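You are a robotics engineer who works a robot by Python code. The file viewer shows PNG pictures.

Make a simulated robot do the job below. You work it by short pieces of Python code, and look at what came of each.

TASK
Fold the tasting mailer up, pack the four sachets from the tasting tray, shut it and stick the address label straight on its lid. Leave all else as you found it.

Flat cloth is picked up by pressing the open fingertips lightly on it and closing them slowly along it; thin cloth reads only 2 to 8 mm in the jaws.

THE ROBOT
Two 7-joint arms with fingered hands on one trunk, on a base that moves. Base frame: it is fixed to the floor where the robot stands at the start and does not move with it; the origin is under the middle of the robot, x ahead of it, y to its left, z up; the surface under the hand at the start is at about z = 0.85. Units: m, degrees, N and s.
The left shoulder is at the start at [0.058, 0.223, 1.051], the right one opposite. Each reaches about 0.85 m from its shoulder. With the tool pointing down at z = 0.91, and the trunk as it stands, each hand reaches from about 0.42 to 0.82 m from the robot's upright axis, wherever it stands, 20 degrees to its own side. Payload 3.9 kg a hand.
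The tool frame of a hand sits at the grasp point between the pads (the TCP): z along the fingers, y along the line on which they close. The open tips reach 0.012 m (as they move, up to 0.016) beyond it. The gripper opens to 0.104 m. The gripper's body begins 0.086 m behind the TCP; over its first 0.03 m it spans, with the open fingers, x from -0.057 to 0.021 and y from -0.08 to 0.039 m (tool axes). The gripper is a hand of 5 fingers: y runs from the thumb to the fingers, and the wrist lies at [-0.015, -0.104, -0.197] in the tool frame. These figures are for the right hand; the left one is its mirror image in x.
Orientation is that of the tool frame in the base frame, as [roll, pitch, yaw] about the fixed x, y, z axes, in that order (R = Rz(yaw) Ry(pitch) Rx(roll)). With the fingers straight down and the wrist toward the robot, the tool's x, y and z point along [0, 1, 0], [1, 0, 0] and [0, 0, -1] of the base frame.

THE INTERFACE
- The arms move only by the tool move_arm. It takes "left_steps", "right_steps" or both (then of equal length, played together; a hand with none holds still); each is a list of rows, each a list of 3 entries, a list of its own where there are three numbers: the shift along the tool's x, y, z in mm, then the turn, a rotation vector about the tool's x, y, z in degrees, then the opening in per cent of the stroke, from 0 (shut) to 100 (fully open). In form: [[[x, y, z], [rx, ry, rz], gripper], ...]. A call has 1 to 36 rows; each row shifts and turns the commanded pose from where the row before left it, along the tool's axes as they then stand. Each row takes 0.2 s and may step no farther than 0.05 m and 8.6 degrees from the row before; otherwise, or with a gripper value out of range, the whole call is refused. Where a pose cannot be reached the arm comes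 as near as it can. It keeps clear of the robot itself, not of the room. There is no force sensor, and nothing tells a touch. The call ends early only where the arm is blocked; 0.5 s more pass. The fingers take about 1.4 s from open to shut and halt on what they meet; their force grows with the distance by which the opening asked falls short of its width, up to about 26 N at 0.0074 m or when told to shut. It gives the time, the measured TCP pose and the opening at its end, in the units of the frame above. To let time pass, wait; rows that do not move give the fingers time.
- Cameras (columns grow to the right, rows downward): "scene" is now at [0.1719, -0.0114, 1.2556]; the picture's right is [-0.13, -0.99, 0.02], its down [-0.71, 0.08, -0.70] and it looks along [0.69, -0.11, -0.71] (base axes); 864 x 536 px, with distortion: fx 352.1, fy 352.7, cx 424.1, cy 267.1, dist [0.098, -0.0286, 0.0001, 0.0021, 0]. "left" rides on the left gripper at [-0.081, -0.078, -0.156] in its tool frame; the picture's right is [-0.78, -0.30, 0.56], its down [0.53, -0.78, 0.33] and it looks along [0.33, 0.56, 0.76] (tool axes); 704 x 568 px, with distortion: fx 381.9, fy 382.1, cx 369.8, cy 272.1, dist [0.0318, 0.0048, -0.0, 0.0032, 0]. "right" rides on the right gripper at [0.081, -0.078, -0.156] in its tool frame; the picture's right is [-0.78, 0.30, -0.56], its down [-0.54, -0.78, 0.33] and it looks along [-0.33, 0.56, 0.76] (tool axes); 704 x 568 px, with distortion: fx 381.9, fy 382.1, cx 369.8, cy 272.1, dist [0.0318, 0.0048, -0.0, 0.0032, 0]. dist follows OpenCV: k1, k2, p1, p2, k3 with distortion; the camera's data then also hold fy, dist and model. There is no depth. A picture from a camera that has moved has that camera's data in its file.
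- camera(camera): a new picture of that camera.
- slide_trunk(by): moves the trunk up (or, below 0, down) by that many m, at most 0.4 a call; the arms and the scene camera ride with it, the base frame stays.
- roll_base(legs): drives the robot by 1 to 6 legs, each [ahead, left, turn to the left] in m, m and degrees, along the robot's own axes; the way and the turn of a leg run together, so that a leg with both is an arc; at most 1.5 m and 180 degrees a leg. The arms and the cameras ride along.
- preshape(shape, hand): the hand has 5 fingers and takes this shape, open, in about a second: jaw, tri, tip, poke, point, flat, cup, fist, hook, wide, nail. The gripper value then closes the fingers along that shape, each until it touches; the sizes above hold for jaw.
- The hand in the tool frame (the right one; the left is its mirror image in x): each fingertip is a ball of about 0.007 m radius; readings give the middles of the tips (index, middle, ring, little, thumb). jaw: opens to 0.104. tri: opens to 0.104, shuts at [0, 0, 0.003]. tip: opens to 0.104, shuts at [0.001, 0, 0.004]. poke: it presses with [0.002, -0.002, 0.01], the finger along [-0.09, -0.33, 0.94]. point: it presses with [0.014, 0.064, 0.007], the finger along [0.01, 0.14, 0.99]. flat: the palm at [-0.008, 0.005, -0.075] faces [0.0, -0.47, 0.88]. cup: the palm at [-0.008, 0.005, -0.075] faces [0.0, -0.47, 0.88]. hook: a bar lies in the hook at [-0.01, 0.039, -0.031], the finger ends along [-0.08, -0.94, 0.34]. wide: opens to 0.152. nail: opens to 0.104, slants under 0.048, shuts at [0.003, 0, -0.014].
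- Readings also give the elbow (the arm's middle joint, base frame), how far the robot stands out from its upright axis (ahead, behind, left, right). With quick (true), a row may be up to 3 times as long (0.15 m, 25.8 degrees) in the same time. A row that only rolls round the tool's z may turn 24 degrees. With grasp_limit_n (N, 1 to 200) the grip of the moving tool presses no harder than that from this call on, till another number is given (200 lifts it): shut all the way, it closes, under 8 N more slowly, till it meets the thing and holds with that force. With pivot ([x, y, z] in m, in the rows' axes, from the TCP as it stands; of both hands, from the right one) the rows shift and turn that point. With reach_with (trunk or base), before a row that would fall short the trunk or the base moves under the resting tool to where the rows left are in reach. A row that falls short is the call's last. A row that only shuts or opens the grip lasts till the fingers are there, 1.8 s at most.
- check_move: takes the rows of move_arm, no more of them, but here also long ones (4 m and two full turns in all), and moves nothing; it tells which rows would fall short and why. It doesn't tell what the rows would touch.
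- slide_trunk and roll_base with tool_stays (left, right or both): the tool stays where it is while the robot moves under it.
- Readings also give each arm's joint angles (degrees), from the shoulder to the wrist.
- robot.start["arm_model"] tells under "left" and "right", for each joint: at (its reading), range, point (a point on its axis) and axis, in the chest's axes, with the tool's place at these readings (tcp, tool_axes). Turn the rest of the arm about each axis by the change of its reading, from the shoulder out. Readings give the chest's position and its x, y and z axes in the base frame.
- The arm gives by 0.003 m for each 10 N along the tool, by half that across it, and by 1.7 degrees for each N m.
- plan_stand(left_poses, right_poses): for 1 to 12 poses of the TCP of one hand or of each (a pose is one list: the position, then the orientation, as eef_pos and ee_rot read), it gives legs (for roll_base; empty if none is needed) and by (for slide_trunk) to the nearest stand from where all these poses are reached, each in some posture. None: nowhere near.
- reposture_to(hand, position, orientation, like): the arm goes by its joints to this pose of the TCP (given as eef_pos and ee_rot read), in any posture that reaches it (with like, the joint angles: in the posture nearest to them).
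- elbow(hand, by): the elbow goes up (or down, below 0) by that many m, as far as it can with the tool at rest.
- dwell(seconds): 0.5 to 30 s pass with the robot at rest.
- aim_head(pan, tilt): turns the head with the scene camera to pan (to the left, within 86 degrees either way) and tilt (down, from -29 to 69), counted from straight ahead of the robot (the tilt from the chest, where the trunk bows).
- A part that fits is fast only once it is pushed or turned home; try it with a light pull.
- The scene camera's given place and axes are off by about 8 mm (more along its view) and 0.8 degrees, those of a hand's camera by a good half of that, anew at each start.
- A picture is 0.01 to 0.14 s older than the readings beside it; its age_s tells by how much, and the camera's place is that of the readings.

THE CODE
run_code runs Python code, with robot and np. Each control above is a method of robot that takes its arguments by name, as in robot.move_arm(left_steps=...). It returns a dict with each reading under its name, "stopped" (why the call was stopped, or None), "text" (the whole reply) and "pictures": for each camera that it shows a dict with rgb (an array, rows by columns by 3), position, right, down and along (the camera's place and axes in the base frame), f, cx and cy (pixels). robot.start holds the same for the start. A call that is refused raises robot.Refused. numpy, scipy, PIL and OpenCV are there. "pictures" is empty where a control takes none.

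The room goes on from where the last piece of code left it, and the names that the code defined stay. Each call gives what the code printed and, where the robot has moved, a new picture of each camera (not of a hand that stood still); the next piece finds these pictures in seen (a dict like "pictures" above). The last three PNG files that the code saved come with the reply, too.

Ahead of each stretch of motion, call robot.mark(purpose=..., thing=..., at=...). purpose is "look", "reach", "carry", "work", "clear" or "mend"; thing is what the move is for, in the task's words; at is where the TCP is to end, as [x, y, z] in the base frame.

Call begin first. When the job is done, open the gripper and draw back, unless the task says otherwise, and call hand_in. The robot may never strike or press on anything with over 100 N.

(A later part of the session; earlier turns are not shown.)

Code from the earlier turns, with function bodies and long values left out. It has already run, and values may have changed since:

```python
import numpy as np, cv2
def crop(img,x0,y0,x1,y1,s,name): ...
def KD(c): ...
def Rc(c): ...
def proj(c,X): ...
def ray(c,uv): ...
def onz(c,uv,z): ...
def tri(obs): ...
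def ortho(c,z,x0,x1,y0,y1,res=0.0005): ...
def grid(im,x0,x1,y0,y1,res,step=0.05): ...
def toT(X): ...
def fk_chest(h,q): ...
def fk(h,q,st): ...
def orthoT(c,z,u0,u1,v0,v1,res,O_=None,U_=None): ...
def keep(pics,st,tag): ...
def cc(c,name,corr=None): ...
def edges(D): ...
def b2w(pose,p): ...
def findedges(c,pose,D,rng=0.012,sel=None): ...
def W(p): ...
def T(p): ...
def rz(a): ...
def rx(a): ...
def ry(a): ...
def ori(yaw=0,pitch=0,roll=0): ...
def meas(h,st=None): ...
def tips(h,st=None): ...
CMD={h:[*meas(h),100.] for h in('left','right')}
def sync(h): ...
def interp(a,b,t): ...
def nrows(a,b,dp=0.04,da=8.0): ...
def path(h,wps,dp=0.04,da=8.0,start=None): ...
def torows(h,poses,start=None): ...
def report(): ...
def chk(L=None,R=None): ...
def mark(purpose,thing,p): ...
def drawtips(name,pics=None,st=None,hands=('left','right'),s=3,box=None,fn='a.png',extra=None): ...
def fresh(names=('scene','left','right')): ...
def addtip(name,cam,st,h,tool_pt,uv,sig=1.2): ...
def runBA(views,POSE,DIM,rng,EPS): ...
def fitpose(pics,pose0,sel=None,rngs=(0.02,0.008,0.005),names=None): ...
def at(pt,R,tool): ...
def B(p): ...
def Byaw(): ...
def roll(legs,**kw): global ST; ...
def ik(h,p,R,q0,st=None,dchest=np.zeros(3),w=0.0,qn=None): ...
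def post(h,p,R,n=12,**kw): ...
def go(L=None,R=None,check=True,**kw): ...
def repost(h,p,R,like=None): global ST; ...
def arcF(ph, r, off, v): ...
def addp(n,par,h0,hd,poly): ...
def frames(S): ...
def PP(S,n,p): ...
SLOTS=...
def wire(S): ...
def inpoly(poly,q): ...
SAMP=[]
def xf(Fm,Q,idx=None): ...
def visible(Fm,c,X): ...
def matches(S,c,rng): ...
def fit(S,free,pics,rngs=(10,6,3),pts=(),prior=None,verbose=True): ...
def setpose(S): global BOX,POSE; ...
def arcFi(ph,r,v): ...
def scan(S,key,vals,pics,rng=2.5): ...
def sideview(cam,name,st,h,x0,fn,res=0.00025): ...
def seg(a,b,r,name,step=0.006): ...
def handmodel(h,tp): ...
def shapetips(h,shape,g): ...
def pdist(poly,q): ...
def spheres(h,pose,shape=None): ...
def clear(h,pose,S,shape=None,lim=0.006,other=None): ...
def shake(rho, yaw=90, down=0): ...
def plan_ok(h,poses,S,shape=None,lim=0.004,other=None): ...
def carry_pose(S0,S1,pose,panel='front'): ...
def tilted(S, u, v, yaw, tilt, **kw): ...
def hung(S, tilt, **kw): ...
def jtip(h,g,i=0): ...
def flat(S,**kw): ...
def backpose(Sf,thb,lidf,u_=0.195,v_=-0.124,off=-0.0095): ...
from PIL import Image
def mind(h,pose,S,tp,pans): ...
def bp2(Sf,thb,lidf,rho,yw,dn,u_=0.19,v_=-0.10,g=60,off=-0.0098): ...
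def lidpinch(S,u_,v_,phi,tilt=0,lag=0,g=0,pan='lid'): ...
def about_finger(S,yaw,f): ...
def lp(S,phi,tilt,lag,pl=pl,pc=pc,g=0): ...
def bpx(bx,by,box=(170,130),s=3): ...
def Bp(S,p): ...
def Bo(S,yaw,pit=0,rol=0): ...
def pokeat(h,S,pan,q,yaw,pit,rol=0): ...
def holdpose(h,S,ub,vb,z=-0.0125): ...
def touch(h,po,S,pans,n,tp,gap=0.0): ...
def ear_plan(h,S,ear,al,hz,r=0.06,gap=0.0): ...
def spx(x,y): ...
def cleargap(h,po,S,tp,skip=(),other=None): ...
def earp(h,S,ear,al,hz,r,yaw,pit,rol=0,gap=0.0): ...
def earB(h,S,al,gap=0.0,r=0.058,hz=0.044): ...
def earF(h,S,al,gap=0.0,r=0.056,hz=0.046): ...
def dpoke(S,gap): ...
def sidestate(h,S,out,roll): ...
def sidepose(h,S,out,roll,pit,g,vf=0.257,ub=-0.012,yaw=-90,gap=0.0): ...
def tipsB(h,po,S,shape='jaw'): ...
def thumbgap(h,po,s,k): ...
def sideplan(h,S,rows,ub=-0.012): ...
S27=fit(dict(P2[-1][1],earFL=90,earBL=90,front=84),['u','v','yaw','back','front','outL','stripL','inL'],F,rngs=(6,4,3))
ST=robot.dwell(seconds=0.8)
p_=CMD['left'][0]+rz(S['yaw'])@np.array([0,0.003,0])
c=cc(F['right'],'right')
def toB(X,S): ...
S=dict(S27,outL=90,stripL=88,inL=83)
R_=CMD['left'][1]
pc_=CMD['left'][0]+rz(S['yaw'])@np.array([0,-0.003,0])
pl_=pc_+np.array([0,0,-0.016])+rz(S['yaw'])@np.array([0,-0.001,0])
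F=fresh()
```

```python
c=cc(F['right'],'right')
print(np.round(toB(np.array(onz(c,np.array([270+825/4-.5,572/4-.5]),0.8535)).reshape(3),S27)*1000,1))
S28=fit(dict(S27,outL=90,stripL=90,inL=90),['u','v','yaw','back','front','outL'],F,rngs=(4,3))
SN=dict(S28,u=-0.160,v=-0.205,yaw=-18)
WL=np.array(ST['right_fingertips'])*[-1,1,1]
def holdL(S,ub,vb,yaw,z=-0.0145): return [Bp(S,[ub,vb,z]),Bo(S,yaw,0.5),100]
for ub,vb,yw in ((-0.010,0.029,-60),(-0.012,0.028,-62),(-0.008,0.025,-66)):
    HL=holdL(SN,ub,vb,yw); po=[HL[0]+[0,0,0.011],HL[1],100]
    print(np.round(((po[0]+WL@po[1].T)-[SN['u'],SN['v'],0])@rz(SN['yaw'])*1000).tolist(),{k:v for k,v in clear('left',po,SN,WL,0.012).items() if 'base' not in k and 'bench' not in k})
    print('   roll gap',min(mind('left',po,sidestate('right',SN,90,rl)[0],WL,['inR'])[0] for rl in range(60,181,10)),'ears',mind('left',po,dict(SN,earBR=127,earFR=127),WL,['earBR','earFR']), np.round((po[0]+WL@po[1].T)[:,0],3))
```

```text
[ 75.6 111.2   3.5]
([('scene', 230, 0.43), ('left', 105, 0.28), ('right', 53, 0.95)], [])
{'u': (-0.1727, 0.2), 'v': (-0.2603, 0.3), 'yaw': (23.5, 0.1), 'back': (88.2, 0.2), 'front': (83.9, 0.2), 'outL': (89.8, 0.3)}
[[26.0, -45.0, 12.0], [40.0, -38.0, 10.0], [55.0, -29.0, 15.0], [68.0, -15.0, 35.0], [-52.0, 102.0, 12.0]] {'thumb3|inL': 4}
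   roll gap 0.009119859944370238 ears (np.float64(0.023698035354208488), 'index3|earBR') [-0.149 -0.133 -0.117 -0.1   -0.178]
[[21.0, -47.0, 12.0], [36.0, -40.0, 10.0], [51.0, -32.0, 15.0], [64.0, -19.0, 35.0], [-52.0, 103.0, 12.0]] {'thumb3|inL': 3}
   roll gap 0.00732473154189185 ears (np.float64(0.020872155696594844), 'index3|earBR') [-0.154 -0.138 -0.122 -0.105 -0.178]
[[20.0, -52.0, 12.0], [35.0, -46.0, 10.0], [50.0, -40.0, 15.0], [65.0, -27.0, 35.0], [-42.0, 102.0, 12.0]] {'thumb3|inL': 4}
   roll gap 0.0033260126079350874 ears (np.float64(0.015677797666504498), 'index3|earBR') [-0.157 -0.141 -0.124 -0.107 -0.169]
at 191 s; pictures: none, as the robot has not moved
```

```python
S=dict(S28)
H0=list(CMD['right'])
Rr=path('right',[(H0[0]+[0,0,0.03],None,None,2),(H0[0]+rz(S['yaw'])@np.array([-0.012,-0.07,0.085]),None,None),(np.array([-0.14,-0.53,0.10]),ori(70,22,8),None)])
plan_ok('right',Rr[1:],S,WL*[-1,1,1],0.006)
mL=meas('left'); base_pose=[np.array([mL[0][0],mL[0][1],CMD['left'][0][2]+0.001]),CMD['left'][1],0]
Ls=[]; Ss=[]
for f in np.linspace(0,1,9)[1:]:
    s=dict(S,u=S['u']+(SN['u']-S['u'])*min(1,f*1.5),v=S['v']+(SN['v']-S['v'])*f,yaw=S['yaw']+(SN['yaw']-S['yaw'])*f); Ss.append(s)
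    Ls.append(carry_pose(S,s,base_pose,'base'))
n0=6
Ll=[list(CMD['left'])]*2+[base_pose]*(n0-2)+Ls
for i,s in enumerate(Ss):
    c_=clear('right',Rr[min(n0+i,len(Rr)-1)],s,WL*[-1,1,1],0.02)
    if c_: print(i,c_)
print(len(Rr),len(Ll))
mark('carry','mailer',Ll[-1][0])
go(L=Ll,R=Rr)
F=fresh()
S29=fit(SN,['u','v','yaw','back','lid','front','dustR','earBR'],F,rngs=(14,8,4,3))
drawtips('scene',pics=F,box=(200,150,670,536),s=3,fn='b.png',extra=wire(S29))
```

```text
10 14
t 194.9
left jaw p [-0.1347 -0.0803  0.0181] err mm [ 0.9 -0.3  0.6] rot [ 0.1  0.1 -0.2] w 0.0115 elbow [-0.39  0.1   0.24] q [68.2, 21.5, -63.8, 40.2, -74.6, 85.3, 86.6]
   tips tool [[-4.7, 19.2, 3.3], [11.4, 17.6, 2.1], [27.8, 18.3, -1.0], [43.1, 17.6, -11.8], [-1.5, 0.2, 1.9]]
   tips bench [[-143.9, -98.0, 16.4], [-127.9, -100.3, 17.5], [-112.1, -104.7, 20.7], [-96.9, -106.9, 31.4], [-136.2, -80.3, 16.2]]
right wide p [-0.1411 -0.5313  0.1   ] err mm [-1.1 -1.3 -0. ] rot [-0.   0.   0.1] w 0.1517 elbow [-0.45 -0.64  0.2 ] q [51.5, 34.6, -14.9, 52.0, 93.5, -93.7, -70.7]
   tips tool [[6.0, 82.2, -14.7], [-10.2, 82.8, -13.0], [-26.9, 82.9, -17.3], [-45.2, 77.3, -38.1], [-0.3, -82.4, -15.2]]
   tips bench [[-120.5, -463.8, 145.1], [-105.0, -467.3, 141.6], [-89.1, -473.8, 143.4], [-73.4, -492.3, 158.0], [-167.0, -609.2, 83.0]]
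Traceback (most recent call last):
  File "code121", line 20, in <module>
    S29=fit(SN,['u','v','yaw','back','lid','front','dustR','earBR'],F,rngs=(14,8,4,3))
  File "code40", line 58, in fit
    M={n:(matches(S,c,rng) if rng else []) for n,c in cams.items()}
          ~~~~~~~^^^^^^^^^
  File "code40", line 32, in matches
    Fm=frames(S); X=xf(Fm,SQ); uv=proj(c,W(X)); ut=proj(c,W(xf(Fm,SQ+SD*0.002)))-uv; ui=proj(c,W(xf(Fm,SQ-SO*0.004)))-uv
                    ~~^^^^^^^
  File "code40", line 21, in xf
    for n in set(N): R,t=Fm[n]; m=N==n; out[m]=t+Q[m]@R.T
                         ~~^^^
KeyError: 'rol'
at 195 s; pictures: scene, right, left
```

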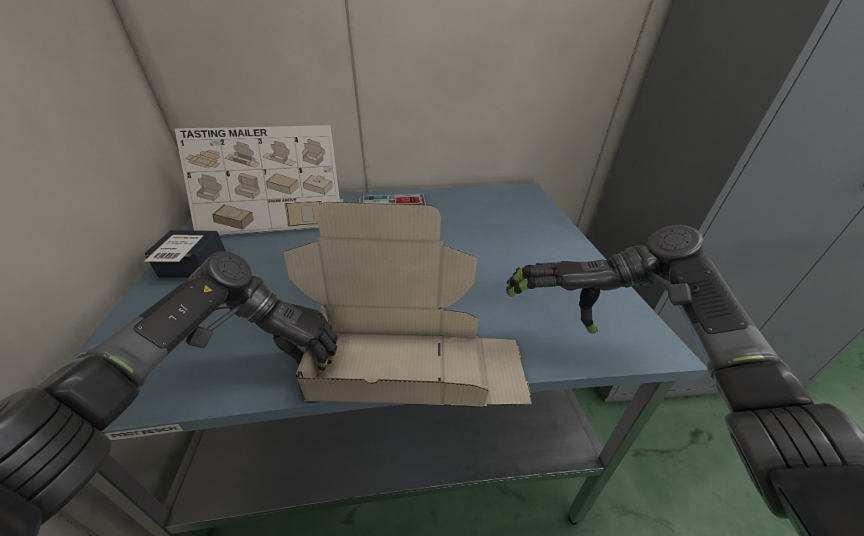

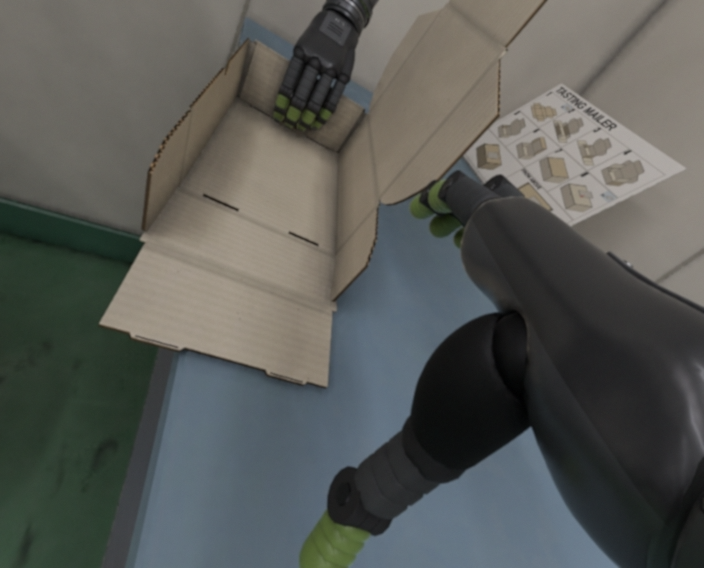

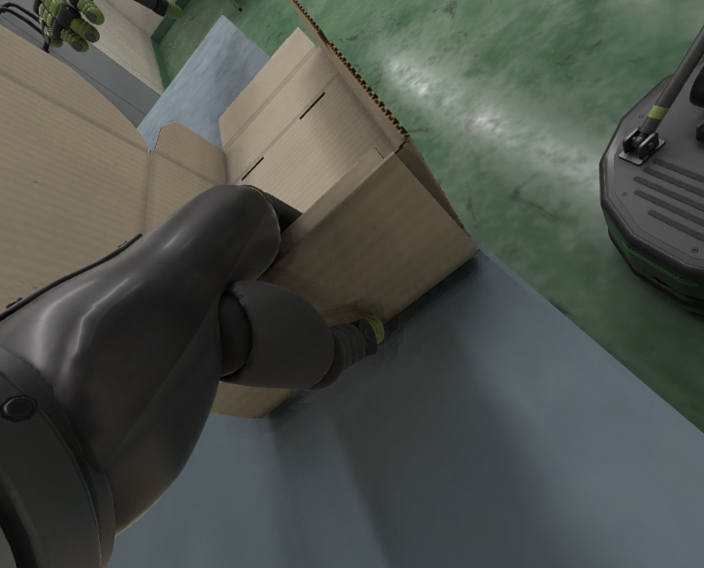

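```python
STG=dict(SN)
SN=np.array([s_[0] for s_ in SAMP])
pts=[('scene','inR',(-0.0737,-0.279),spx(531,403)),('scene','inR',(0.0737,-0.279),spx(517,340)),('scene','lid',(0.309,0.112),spx(319,241)),('scene','lid',(0.309,-0.112),spx(442,241))]
s=fit(STG,['u','v','yaw','back'],F,rngs=(0,),pts=pts)
S29=fit(s,['u','v','yaw','back','lid','front','dustR','earBR','rol'],F,rngs=(8,4,3))
drawtips('scene',pics=F,box=(200,150,670,536),s=3,fn='b.png',extra=wire(S29))
drawtips('right',pics=F,s=2,fn='a.png',extra=wire(S29))
```

```text
([], [[1.2, 0.5], [0.2, -1.0], [-1.2, -2.1], [-0.2, 1.4]])
{'u': (-0.1361, 4.5), 'v': (-0.2148, 1.5), 'yaw': (-9.5, 0.9), 'back': (89.4, 1.5)}
([('scene', 318, 0.46), ('left', 135, 0.57), ('right', 328, 0.34)], [])
{'u': (-0.1404, 0.2), 'v': (-0.2117, 0.2), 'yaw': (-8.4, 0.1), 'back': (86.3, 0.4), 'lid': (-1.5, 0.6), 'front': (85.2, 0.2), 'dustR': (2.5, 0.5), 'earBR': (5.4, 0.6), 'rol': (0.8, 0.1)}
at 195 s; pictures: b.png, a.png
```

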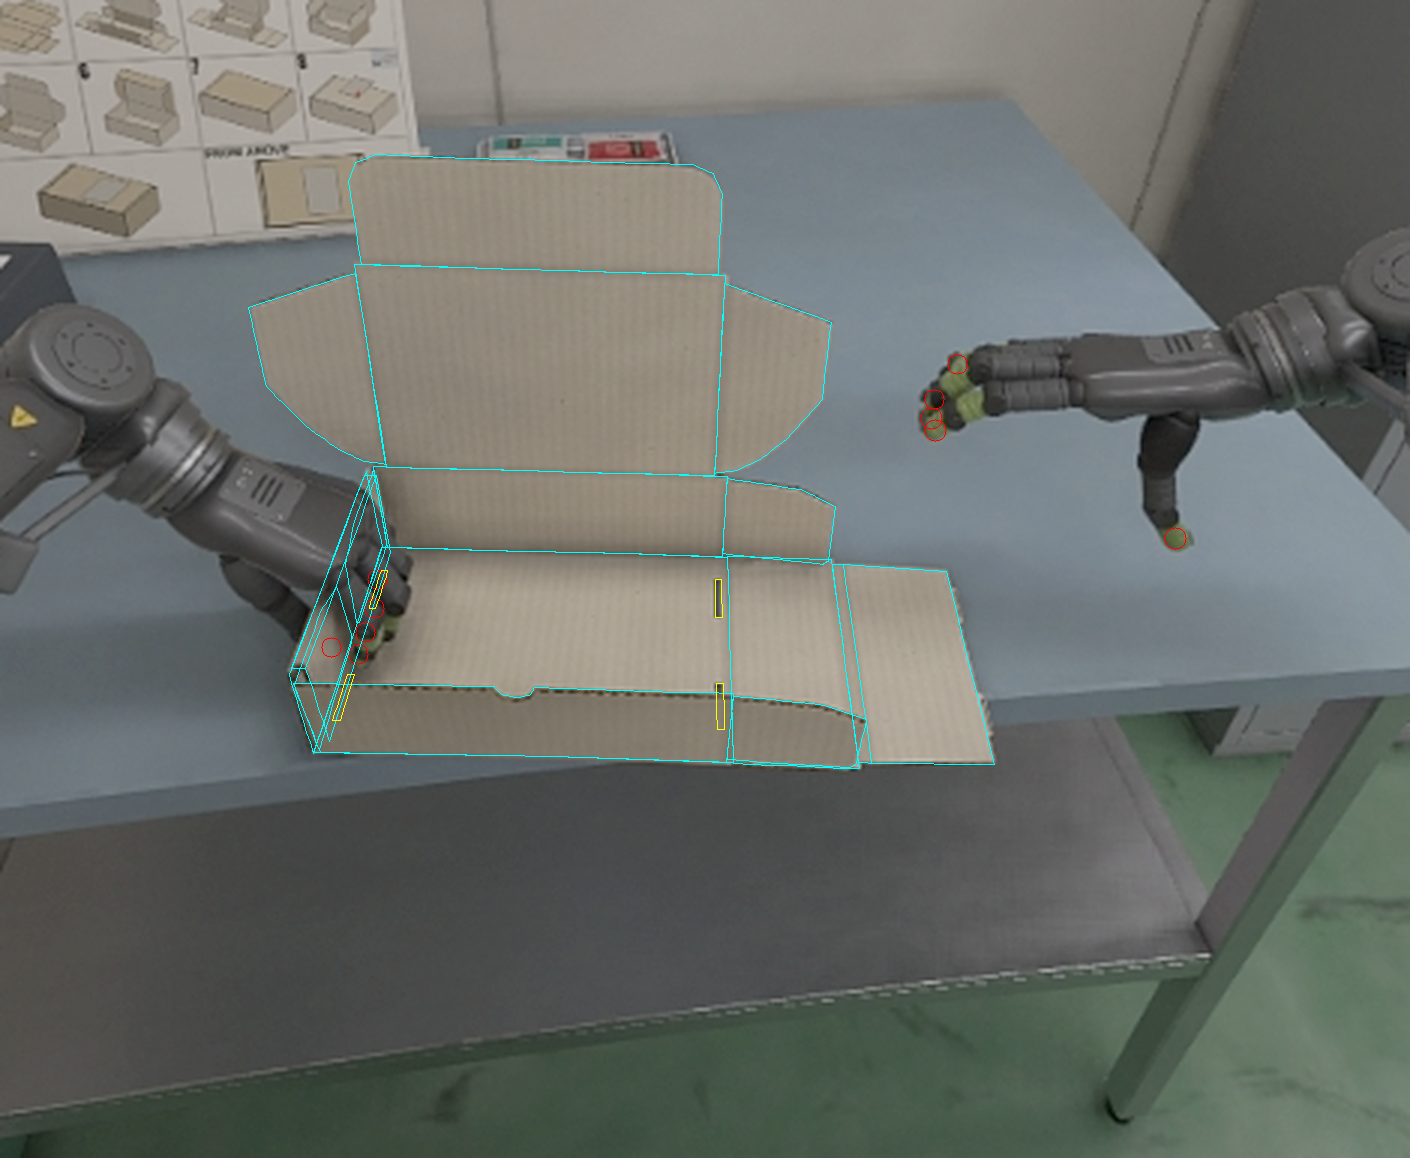

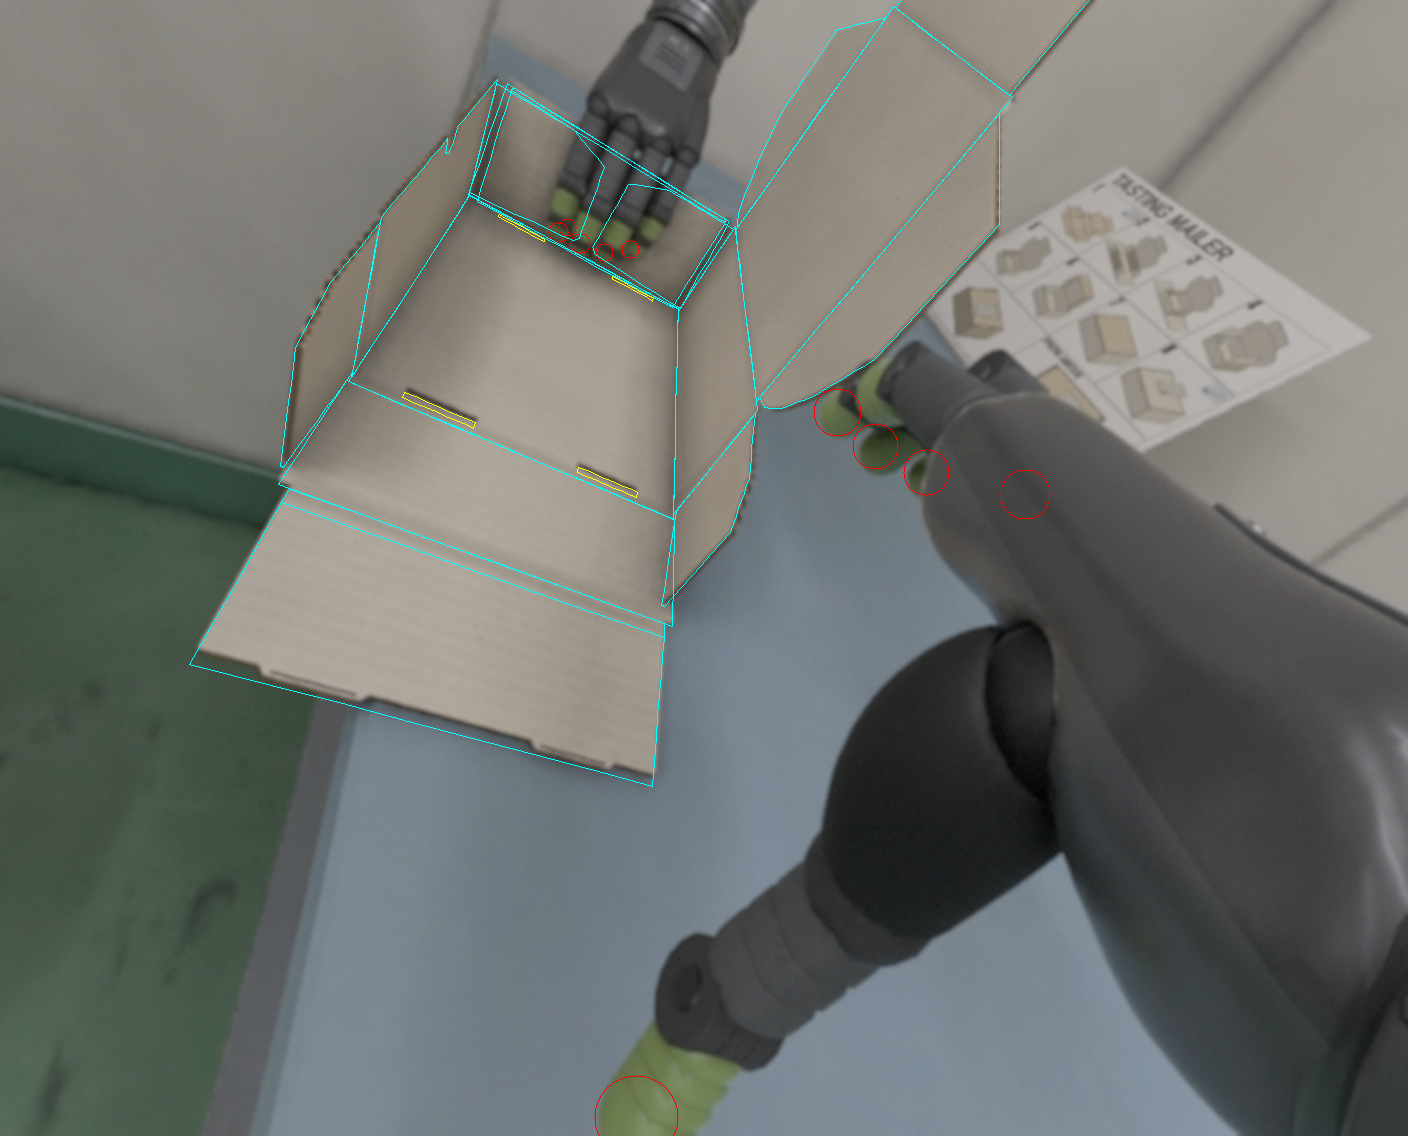

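```python
S=dict(S29,rol=0)
piv=Bp(S,[0,0.12,0]); s2=dict(about_finger(S,S['yaw']-11,piv+[0,0,0])); s2['u']-=0.004
po=carry_pose(S,s2,CMD['left'],'base'); po[0][2]-=0.003
mark('carry','mailer',po[0])
go(L=path('left',[(po[0],po[1],0,4)]))
F=fresh()
S30=fit(dict(s2,yaw=s2['yaw']+2),['u','v','yaw','back','lid','front','dustR','earBR'],F,rngs=(14,8,4,3))
drawtips('scene',pics=F,box=(200,150,670,536),s=3,fn='b.png',extra=wire(S30))
```

```text
t 196.5
left jaw p [-0.1375 -0.0771  0.0162] err mm [-0.6  0.7  1.7] rot [ 0.3  0.1 -0.2] w 0.0115 elbow [-0.38  0.05  0.26] q [72.2, 13.5, -65.8, 23.3, -75.3, 94.2, 70.8]
   tips tool [[-4.7, 19.2, 3.3], [11.4, 17.6, 2.1], [27.8, 18.3, -1.0], [43.1, 17.6, -11.8], [-1.5, 0.2, 1.9]]
   tips bench [[-150.0, -92.7, 14.5], [-134.7, -98.0, 15.6], [-120.0, -105.4, 18.7], [-105.5, -110.4, 29.5], [-139.0, -76.8, 14.3]]
right wide p [-0.1411 -0.5316  0.0997] err mm [-1.1 -1.6 -0.3] rot [-0.   0.   0.1] w 0.1517 elbow [-0.45 -0.64  0.2 ] q [51.5, 34.6, -14.9, 52.1, 93.5, -93.7, -70.7]
   tips tool [[6.0, 82.2, -14.7], [-10.2, 82.8, -13.0], [-26.9, 82.9, -17.3], [-45.2, 77.3, -38.1], [-0.3, -82.4, -15.2]]
   tips bench [[-120.5, -464.1, 144.8], [-105.0, -467.7, 141.3], [-89.1, -474.1, 143.1], [-73.4, -492.6, 157.7], [-167.0, -609.5, 82.7]]
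([('scene', 293, 0.58), ('left', 152, 0.55), ('right', 321, 0.52)], [])
{'u': (-0.166, 0.2), 'v': (-0.2051, 0.2), 'yaw': (-19.3, 0.1), 'back': (87.1, 0.5), 'lid': (-2.4, 0.7), 'front': (84.6, 0.2), 'dustR': (1.0, 0.6), 'earBR': (5.2, 0.5)}
at 197 s; pictures: scene, left, b.png
```

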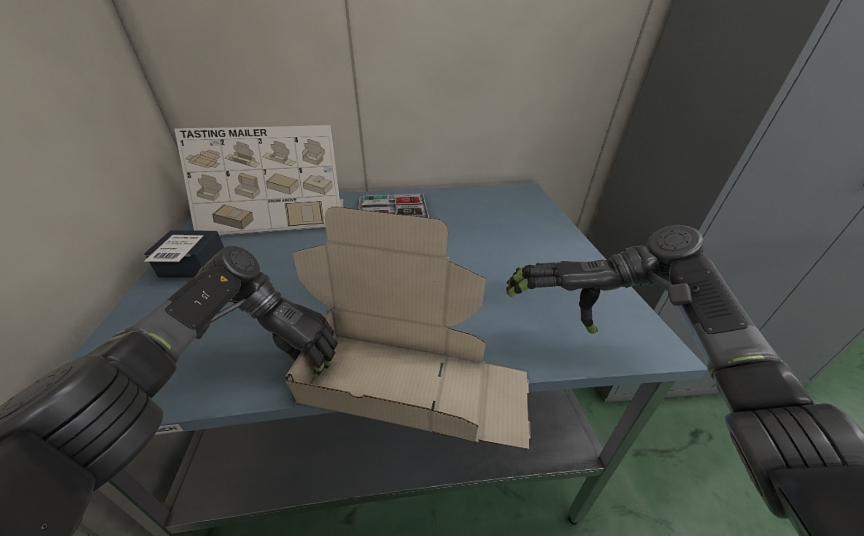

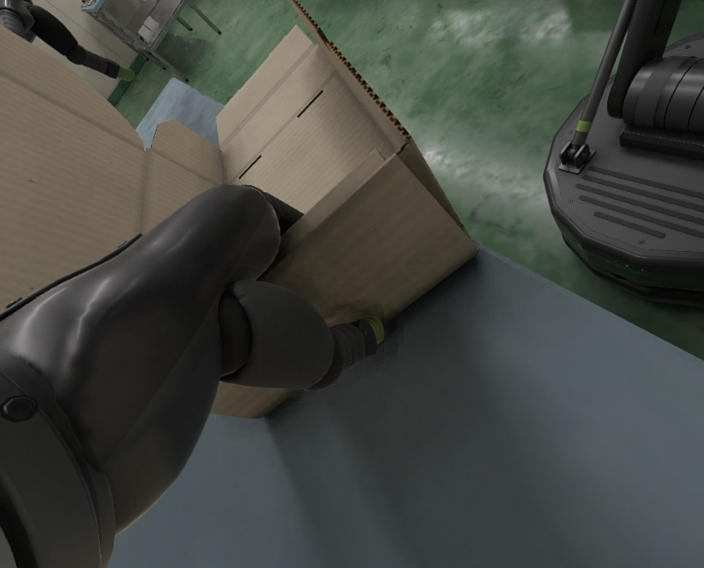

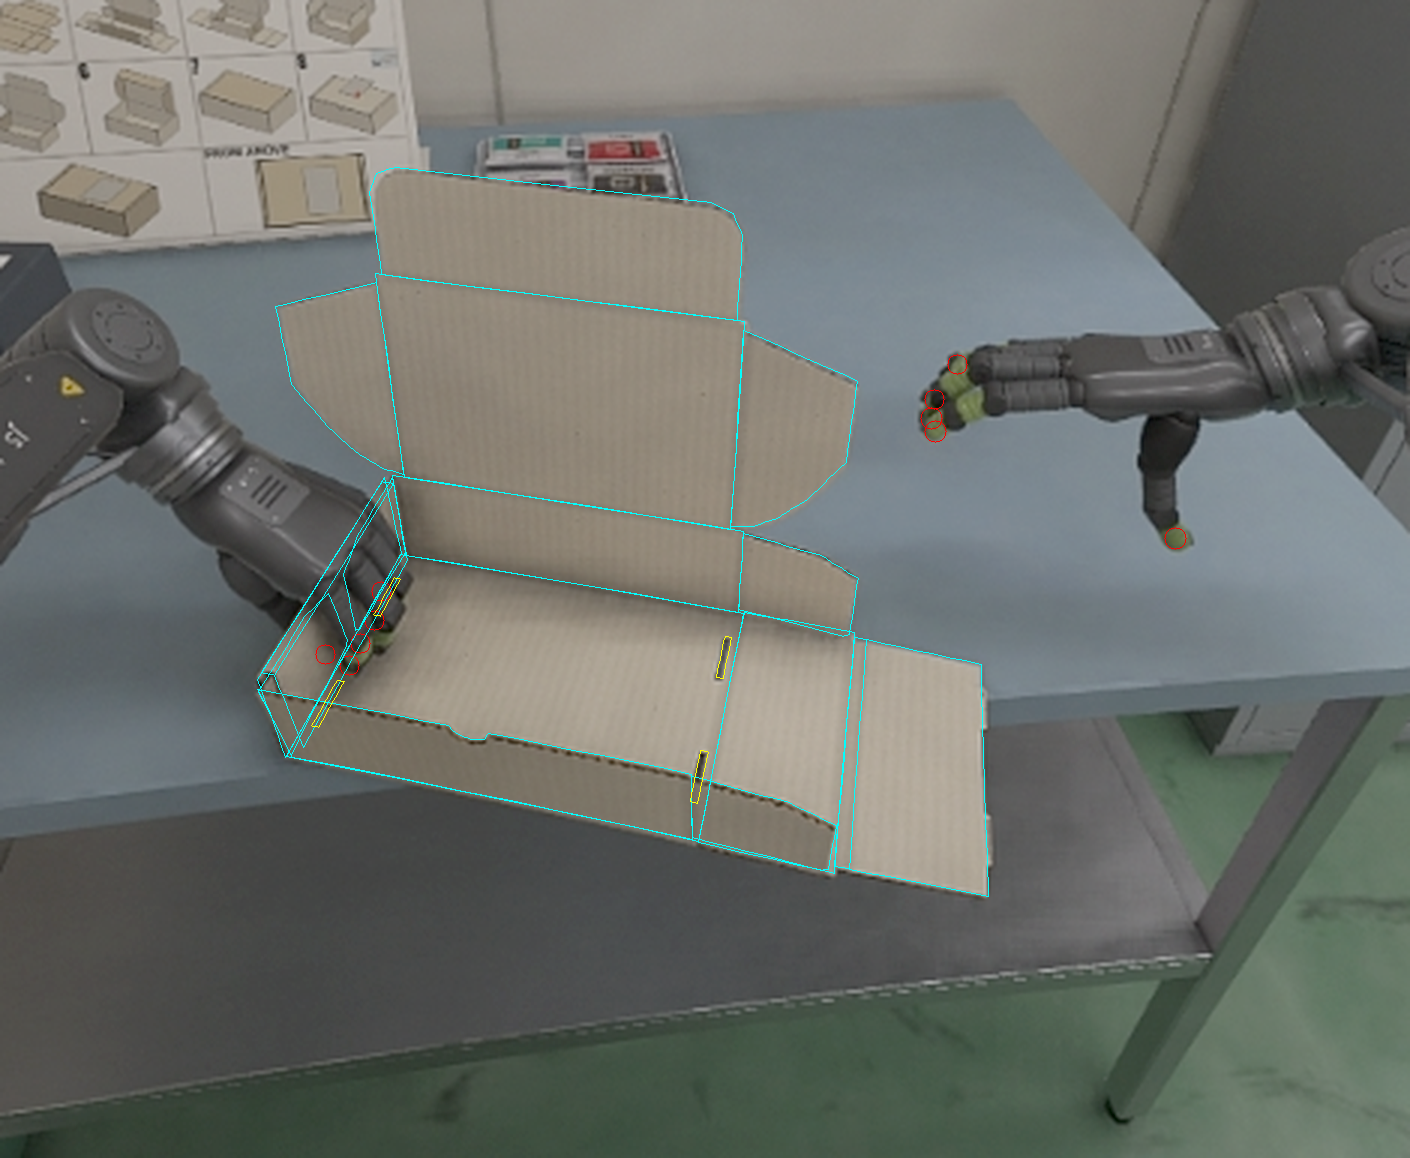

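```python
S=dict(S30); HL=holdL(S,-0.010,0.029,-60)
p0=CMD['left'][0]; R0_=CMD['left'][1]; d=rz(S['yaw'])@np.array([0,-0.006,0])
Ll=[[p0,R0_,45]]+path('left',[(p0+d+[0,0,0.085],R0_,60,3),(Bp(S,[-0.012,0.035,0.095]),HL[1],100)],start=[p0,R0_,45])
plan_ok('left',Ll,S,'jaw',0.005)
mark('clear','mailer left wall',Ll[-1][0])
go(L=Ll,quiet=True)
mark('reach','mailer base and back-right ear',HL[0])
ST=robot.preshape(shape='wide',hand='left'); CMD['left'][2]=100
ST=robot.preshape(shape='poke',hand='right'); CMD['right'][2]=100
report()
F=fresh()
S31=fit(S,['u','v','yaw','back','lid','front','dustR','earBR'],F,rngs=(8,4,3))
drawtips('right',pics=F,s=2,fn='b.png',extra=wire(S31))
crop(F['right']['rgb'],200,0,420,200,5,'a.png')
```

```text
left 0 [-0.137 -0.078  0.014] {'thumb3|bench': 1, 'middle3|base': 3, 'index1|stripL': 3, 'index1|inL': 3, 'index3|base': 4, 'palm|stripL': 4}
left 6 [-0.155 -0.134  0.097] {'thumb3|stripL': 5}
left wide p [-0.1682 -0.1684  0.0981] err mm [-2.4 -0.3  3.1] rot [ 0.3  0.  -0. ] w 0.1518 elbow [-0.41  0.14  0.27] q [70.7, 30.0, -68.1, 79.7, -87.6, 67.0, 142.2]
   tips tool [[-6.3, 82.5, -13.8], [11.0, 83.0, -13.4], [26.8, 82.7, -17.4], [46.1, 77.9, -37.4], [0.4, -83.6, -15.3]]
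   tips bench [[-159.0, -250.6, 112.2], [-141.9, -247.9, 111.8], [-126.5, -244.6, 115.8], [-108.4, -236.2, 135.8], [-183.4, -86.1, 113.1]]
right poke p [-0.1411 -0.5315  0.0998] err mm [-1.1 -1.5 -0.2] rot [-0.   0.   0.1] w 0.0 elbow [-0.45 -0.64  0.2 ] q [51.6, 34.6, -14.9, 51.9, 93.5, -93.7, -70.8]
   tips tool [[1.6, 3.2, 3.9], [-9.3, -2.4, -45.1], [-25.0, -9.0, -50.0], [-37.3, -9.7, -54.1], [11.1, 2.1, -39.1]]
   tips bench [[-141.6, -526.7, 97.6], [-132.9, -554.2, 139.1], [-120.1, -566.5, 139.1], [-108.6, -572.3, 141.0], [-150.8, -542.0, 137.9]]
([('scene', 273, 0.64), ('left', 154, 0.31), ('right', 241, 0.53)], [])
{'u': (-0.1624, 0.2), 'v': (-0.1883, 0.2), 'yaw': (-20.6, 0.1), 'back': (86.2, 0.6), 'lid': (-0.1, 0.9), 'front': (84.4, 0.2), 'dustR': (-0.5, 0.7), 'earBR': (4.9, 0.5)}
at 204 s; pictures: scene, right, left, b.png, a.png
```

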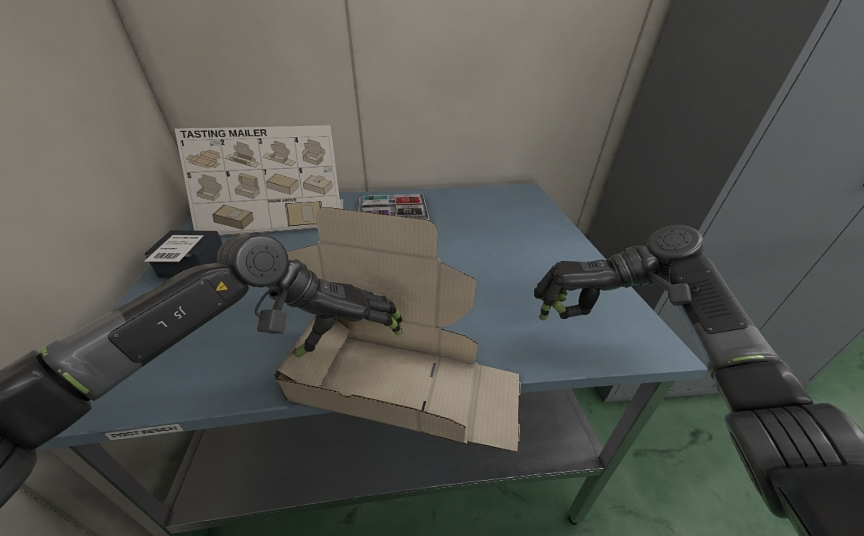

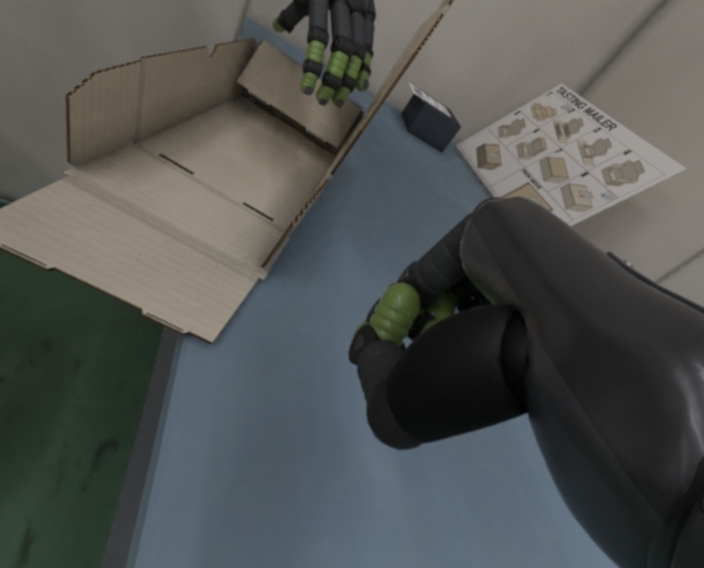

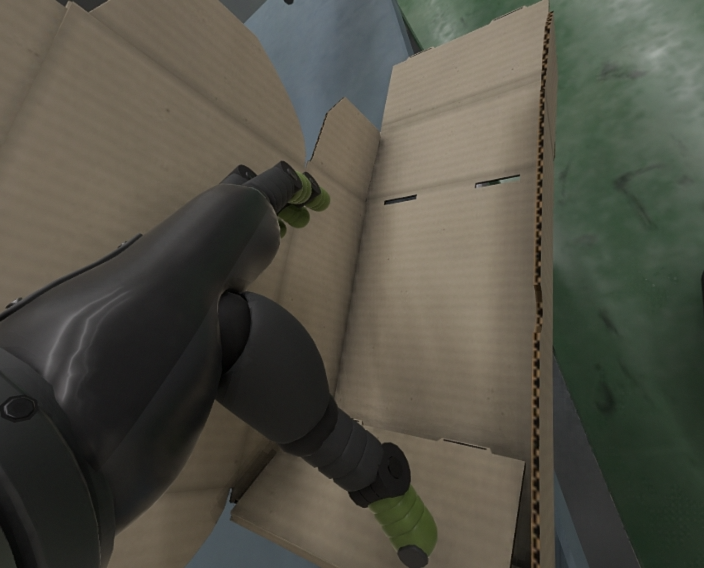

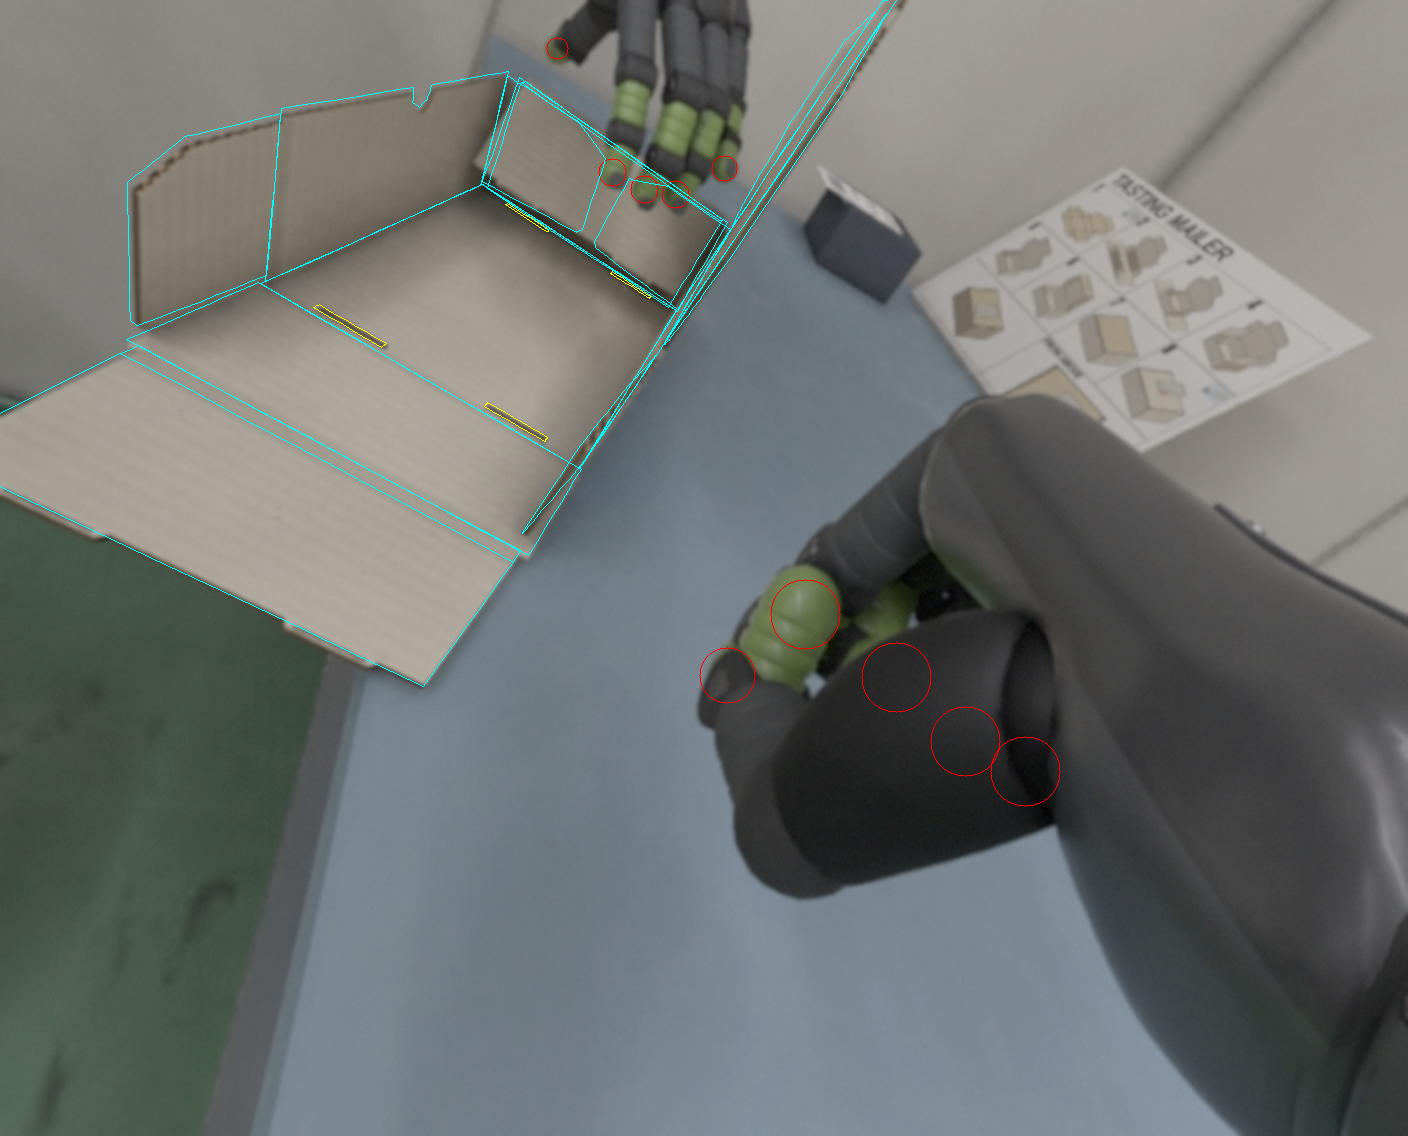

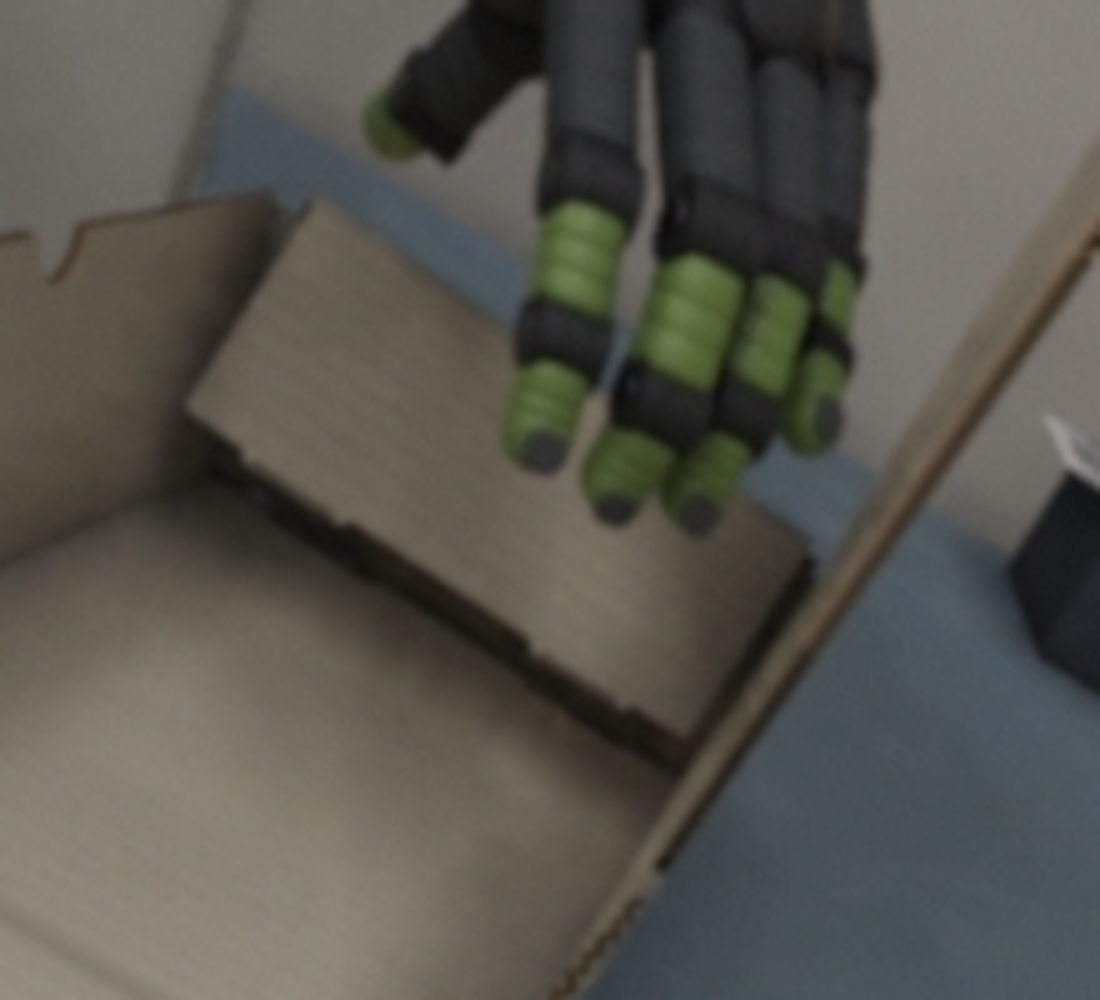

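```python
keep(F,ST,'sprungL')
s=fit(dict(S31,outL=85,stripL=70,inL=70),['outL','stripL','inL'],F,rngs=(0,),pts=[('left','inL',(-0.0737,0.279),np.array([524,461.])),('left','inL',(0.0765,0.2066),np.array([233,516.])),('right','inL',(-0.0737,0.279),np.array([237.5,81.])),('right','inL',(0.0737,0.279),np.array([337,147.5])),('right','inL',(-0.0765,0.2066),np.array([263,40.]))])
S32=fit(s,['u','v','yaw','back','lid','front','outL','stripL','inL'],F,rngs=(5,3))
drawtips('left',pics=F,s=4,box=(200,370,560,568),fn='b.png',extra=wire(S32))
im=Image.fromarray(np.clip(255*(F['left']['rgb'][400:480,410:540]/255.)**0.7,0,255).astype(np.uint8)).resize((1300,800),Image.BICUBIC); im.save('a.png')
crop(F['scene']['rgb'],260,310,380,420,9,'c.png')
```

```text
([], [[2.5, -0.1], [-1.5, 0.2], [-2.4, -1.2], [-0.4, -0.9], [-1.1, 0.5]])
{'outL': (84.4, 0.5), 'stripL': (93.3, 6.1), 'inL': (38.6, 6.4)}
([('scene', 295, 0.53), ('left', 191, 0.36), ('right', 228, 0.46)], [])
{'u': (-0.1625, 0.2), 'v': (-0.1885, 0.3), 'yaw': (-20.6, 0.1), 'back': (86.3, 0.4), 'lid': (-0.5, 0.7), 'front': (84.4, 0.2), 'outL': (88.6, 0.3), 'stripL': (48.7, 2.8), 'inL': (83.0, 2.6)}
at 204 s; pictures: b.png, a.png, c.png
```

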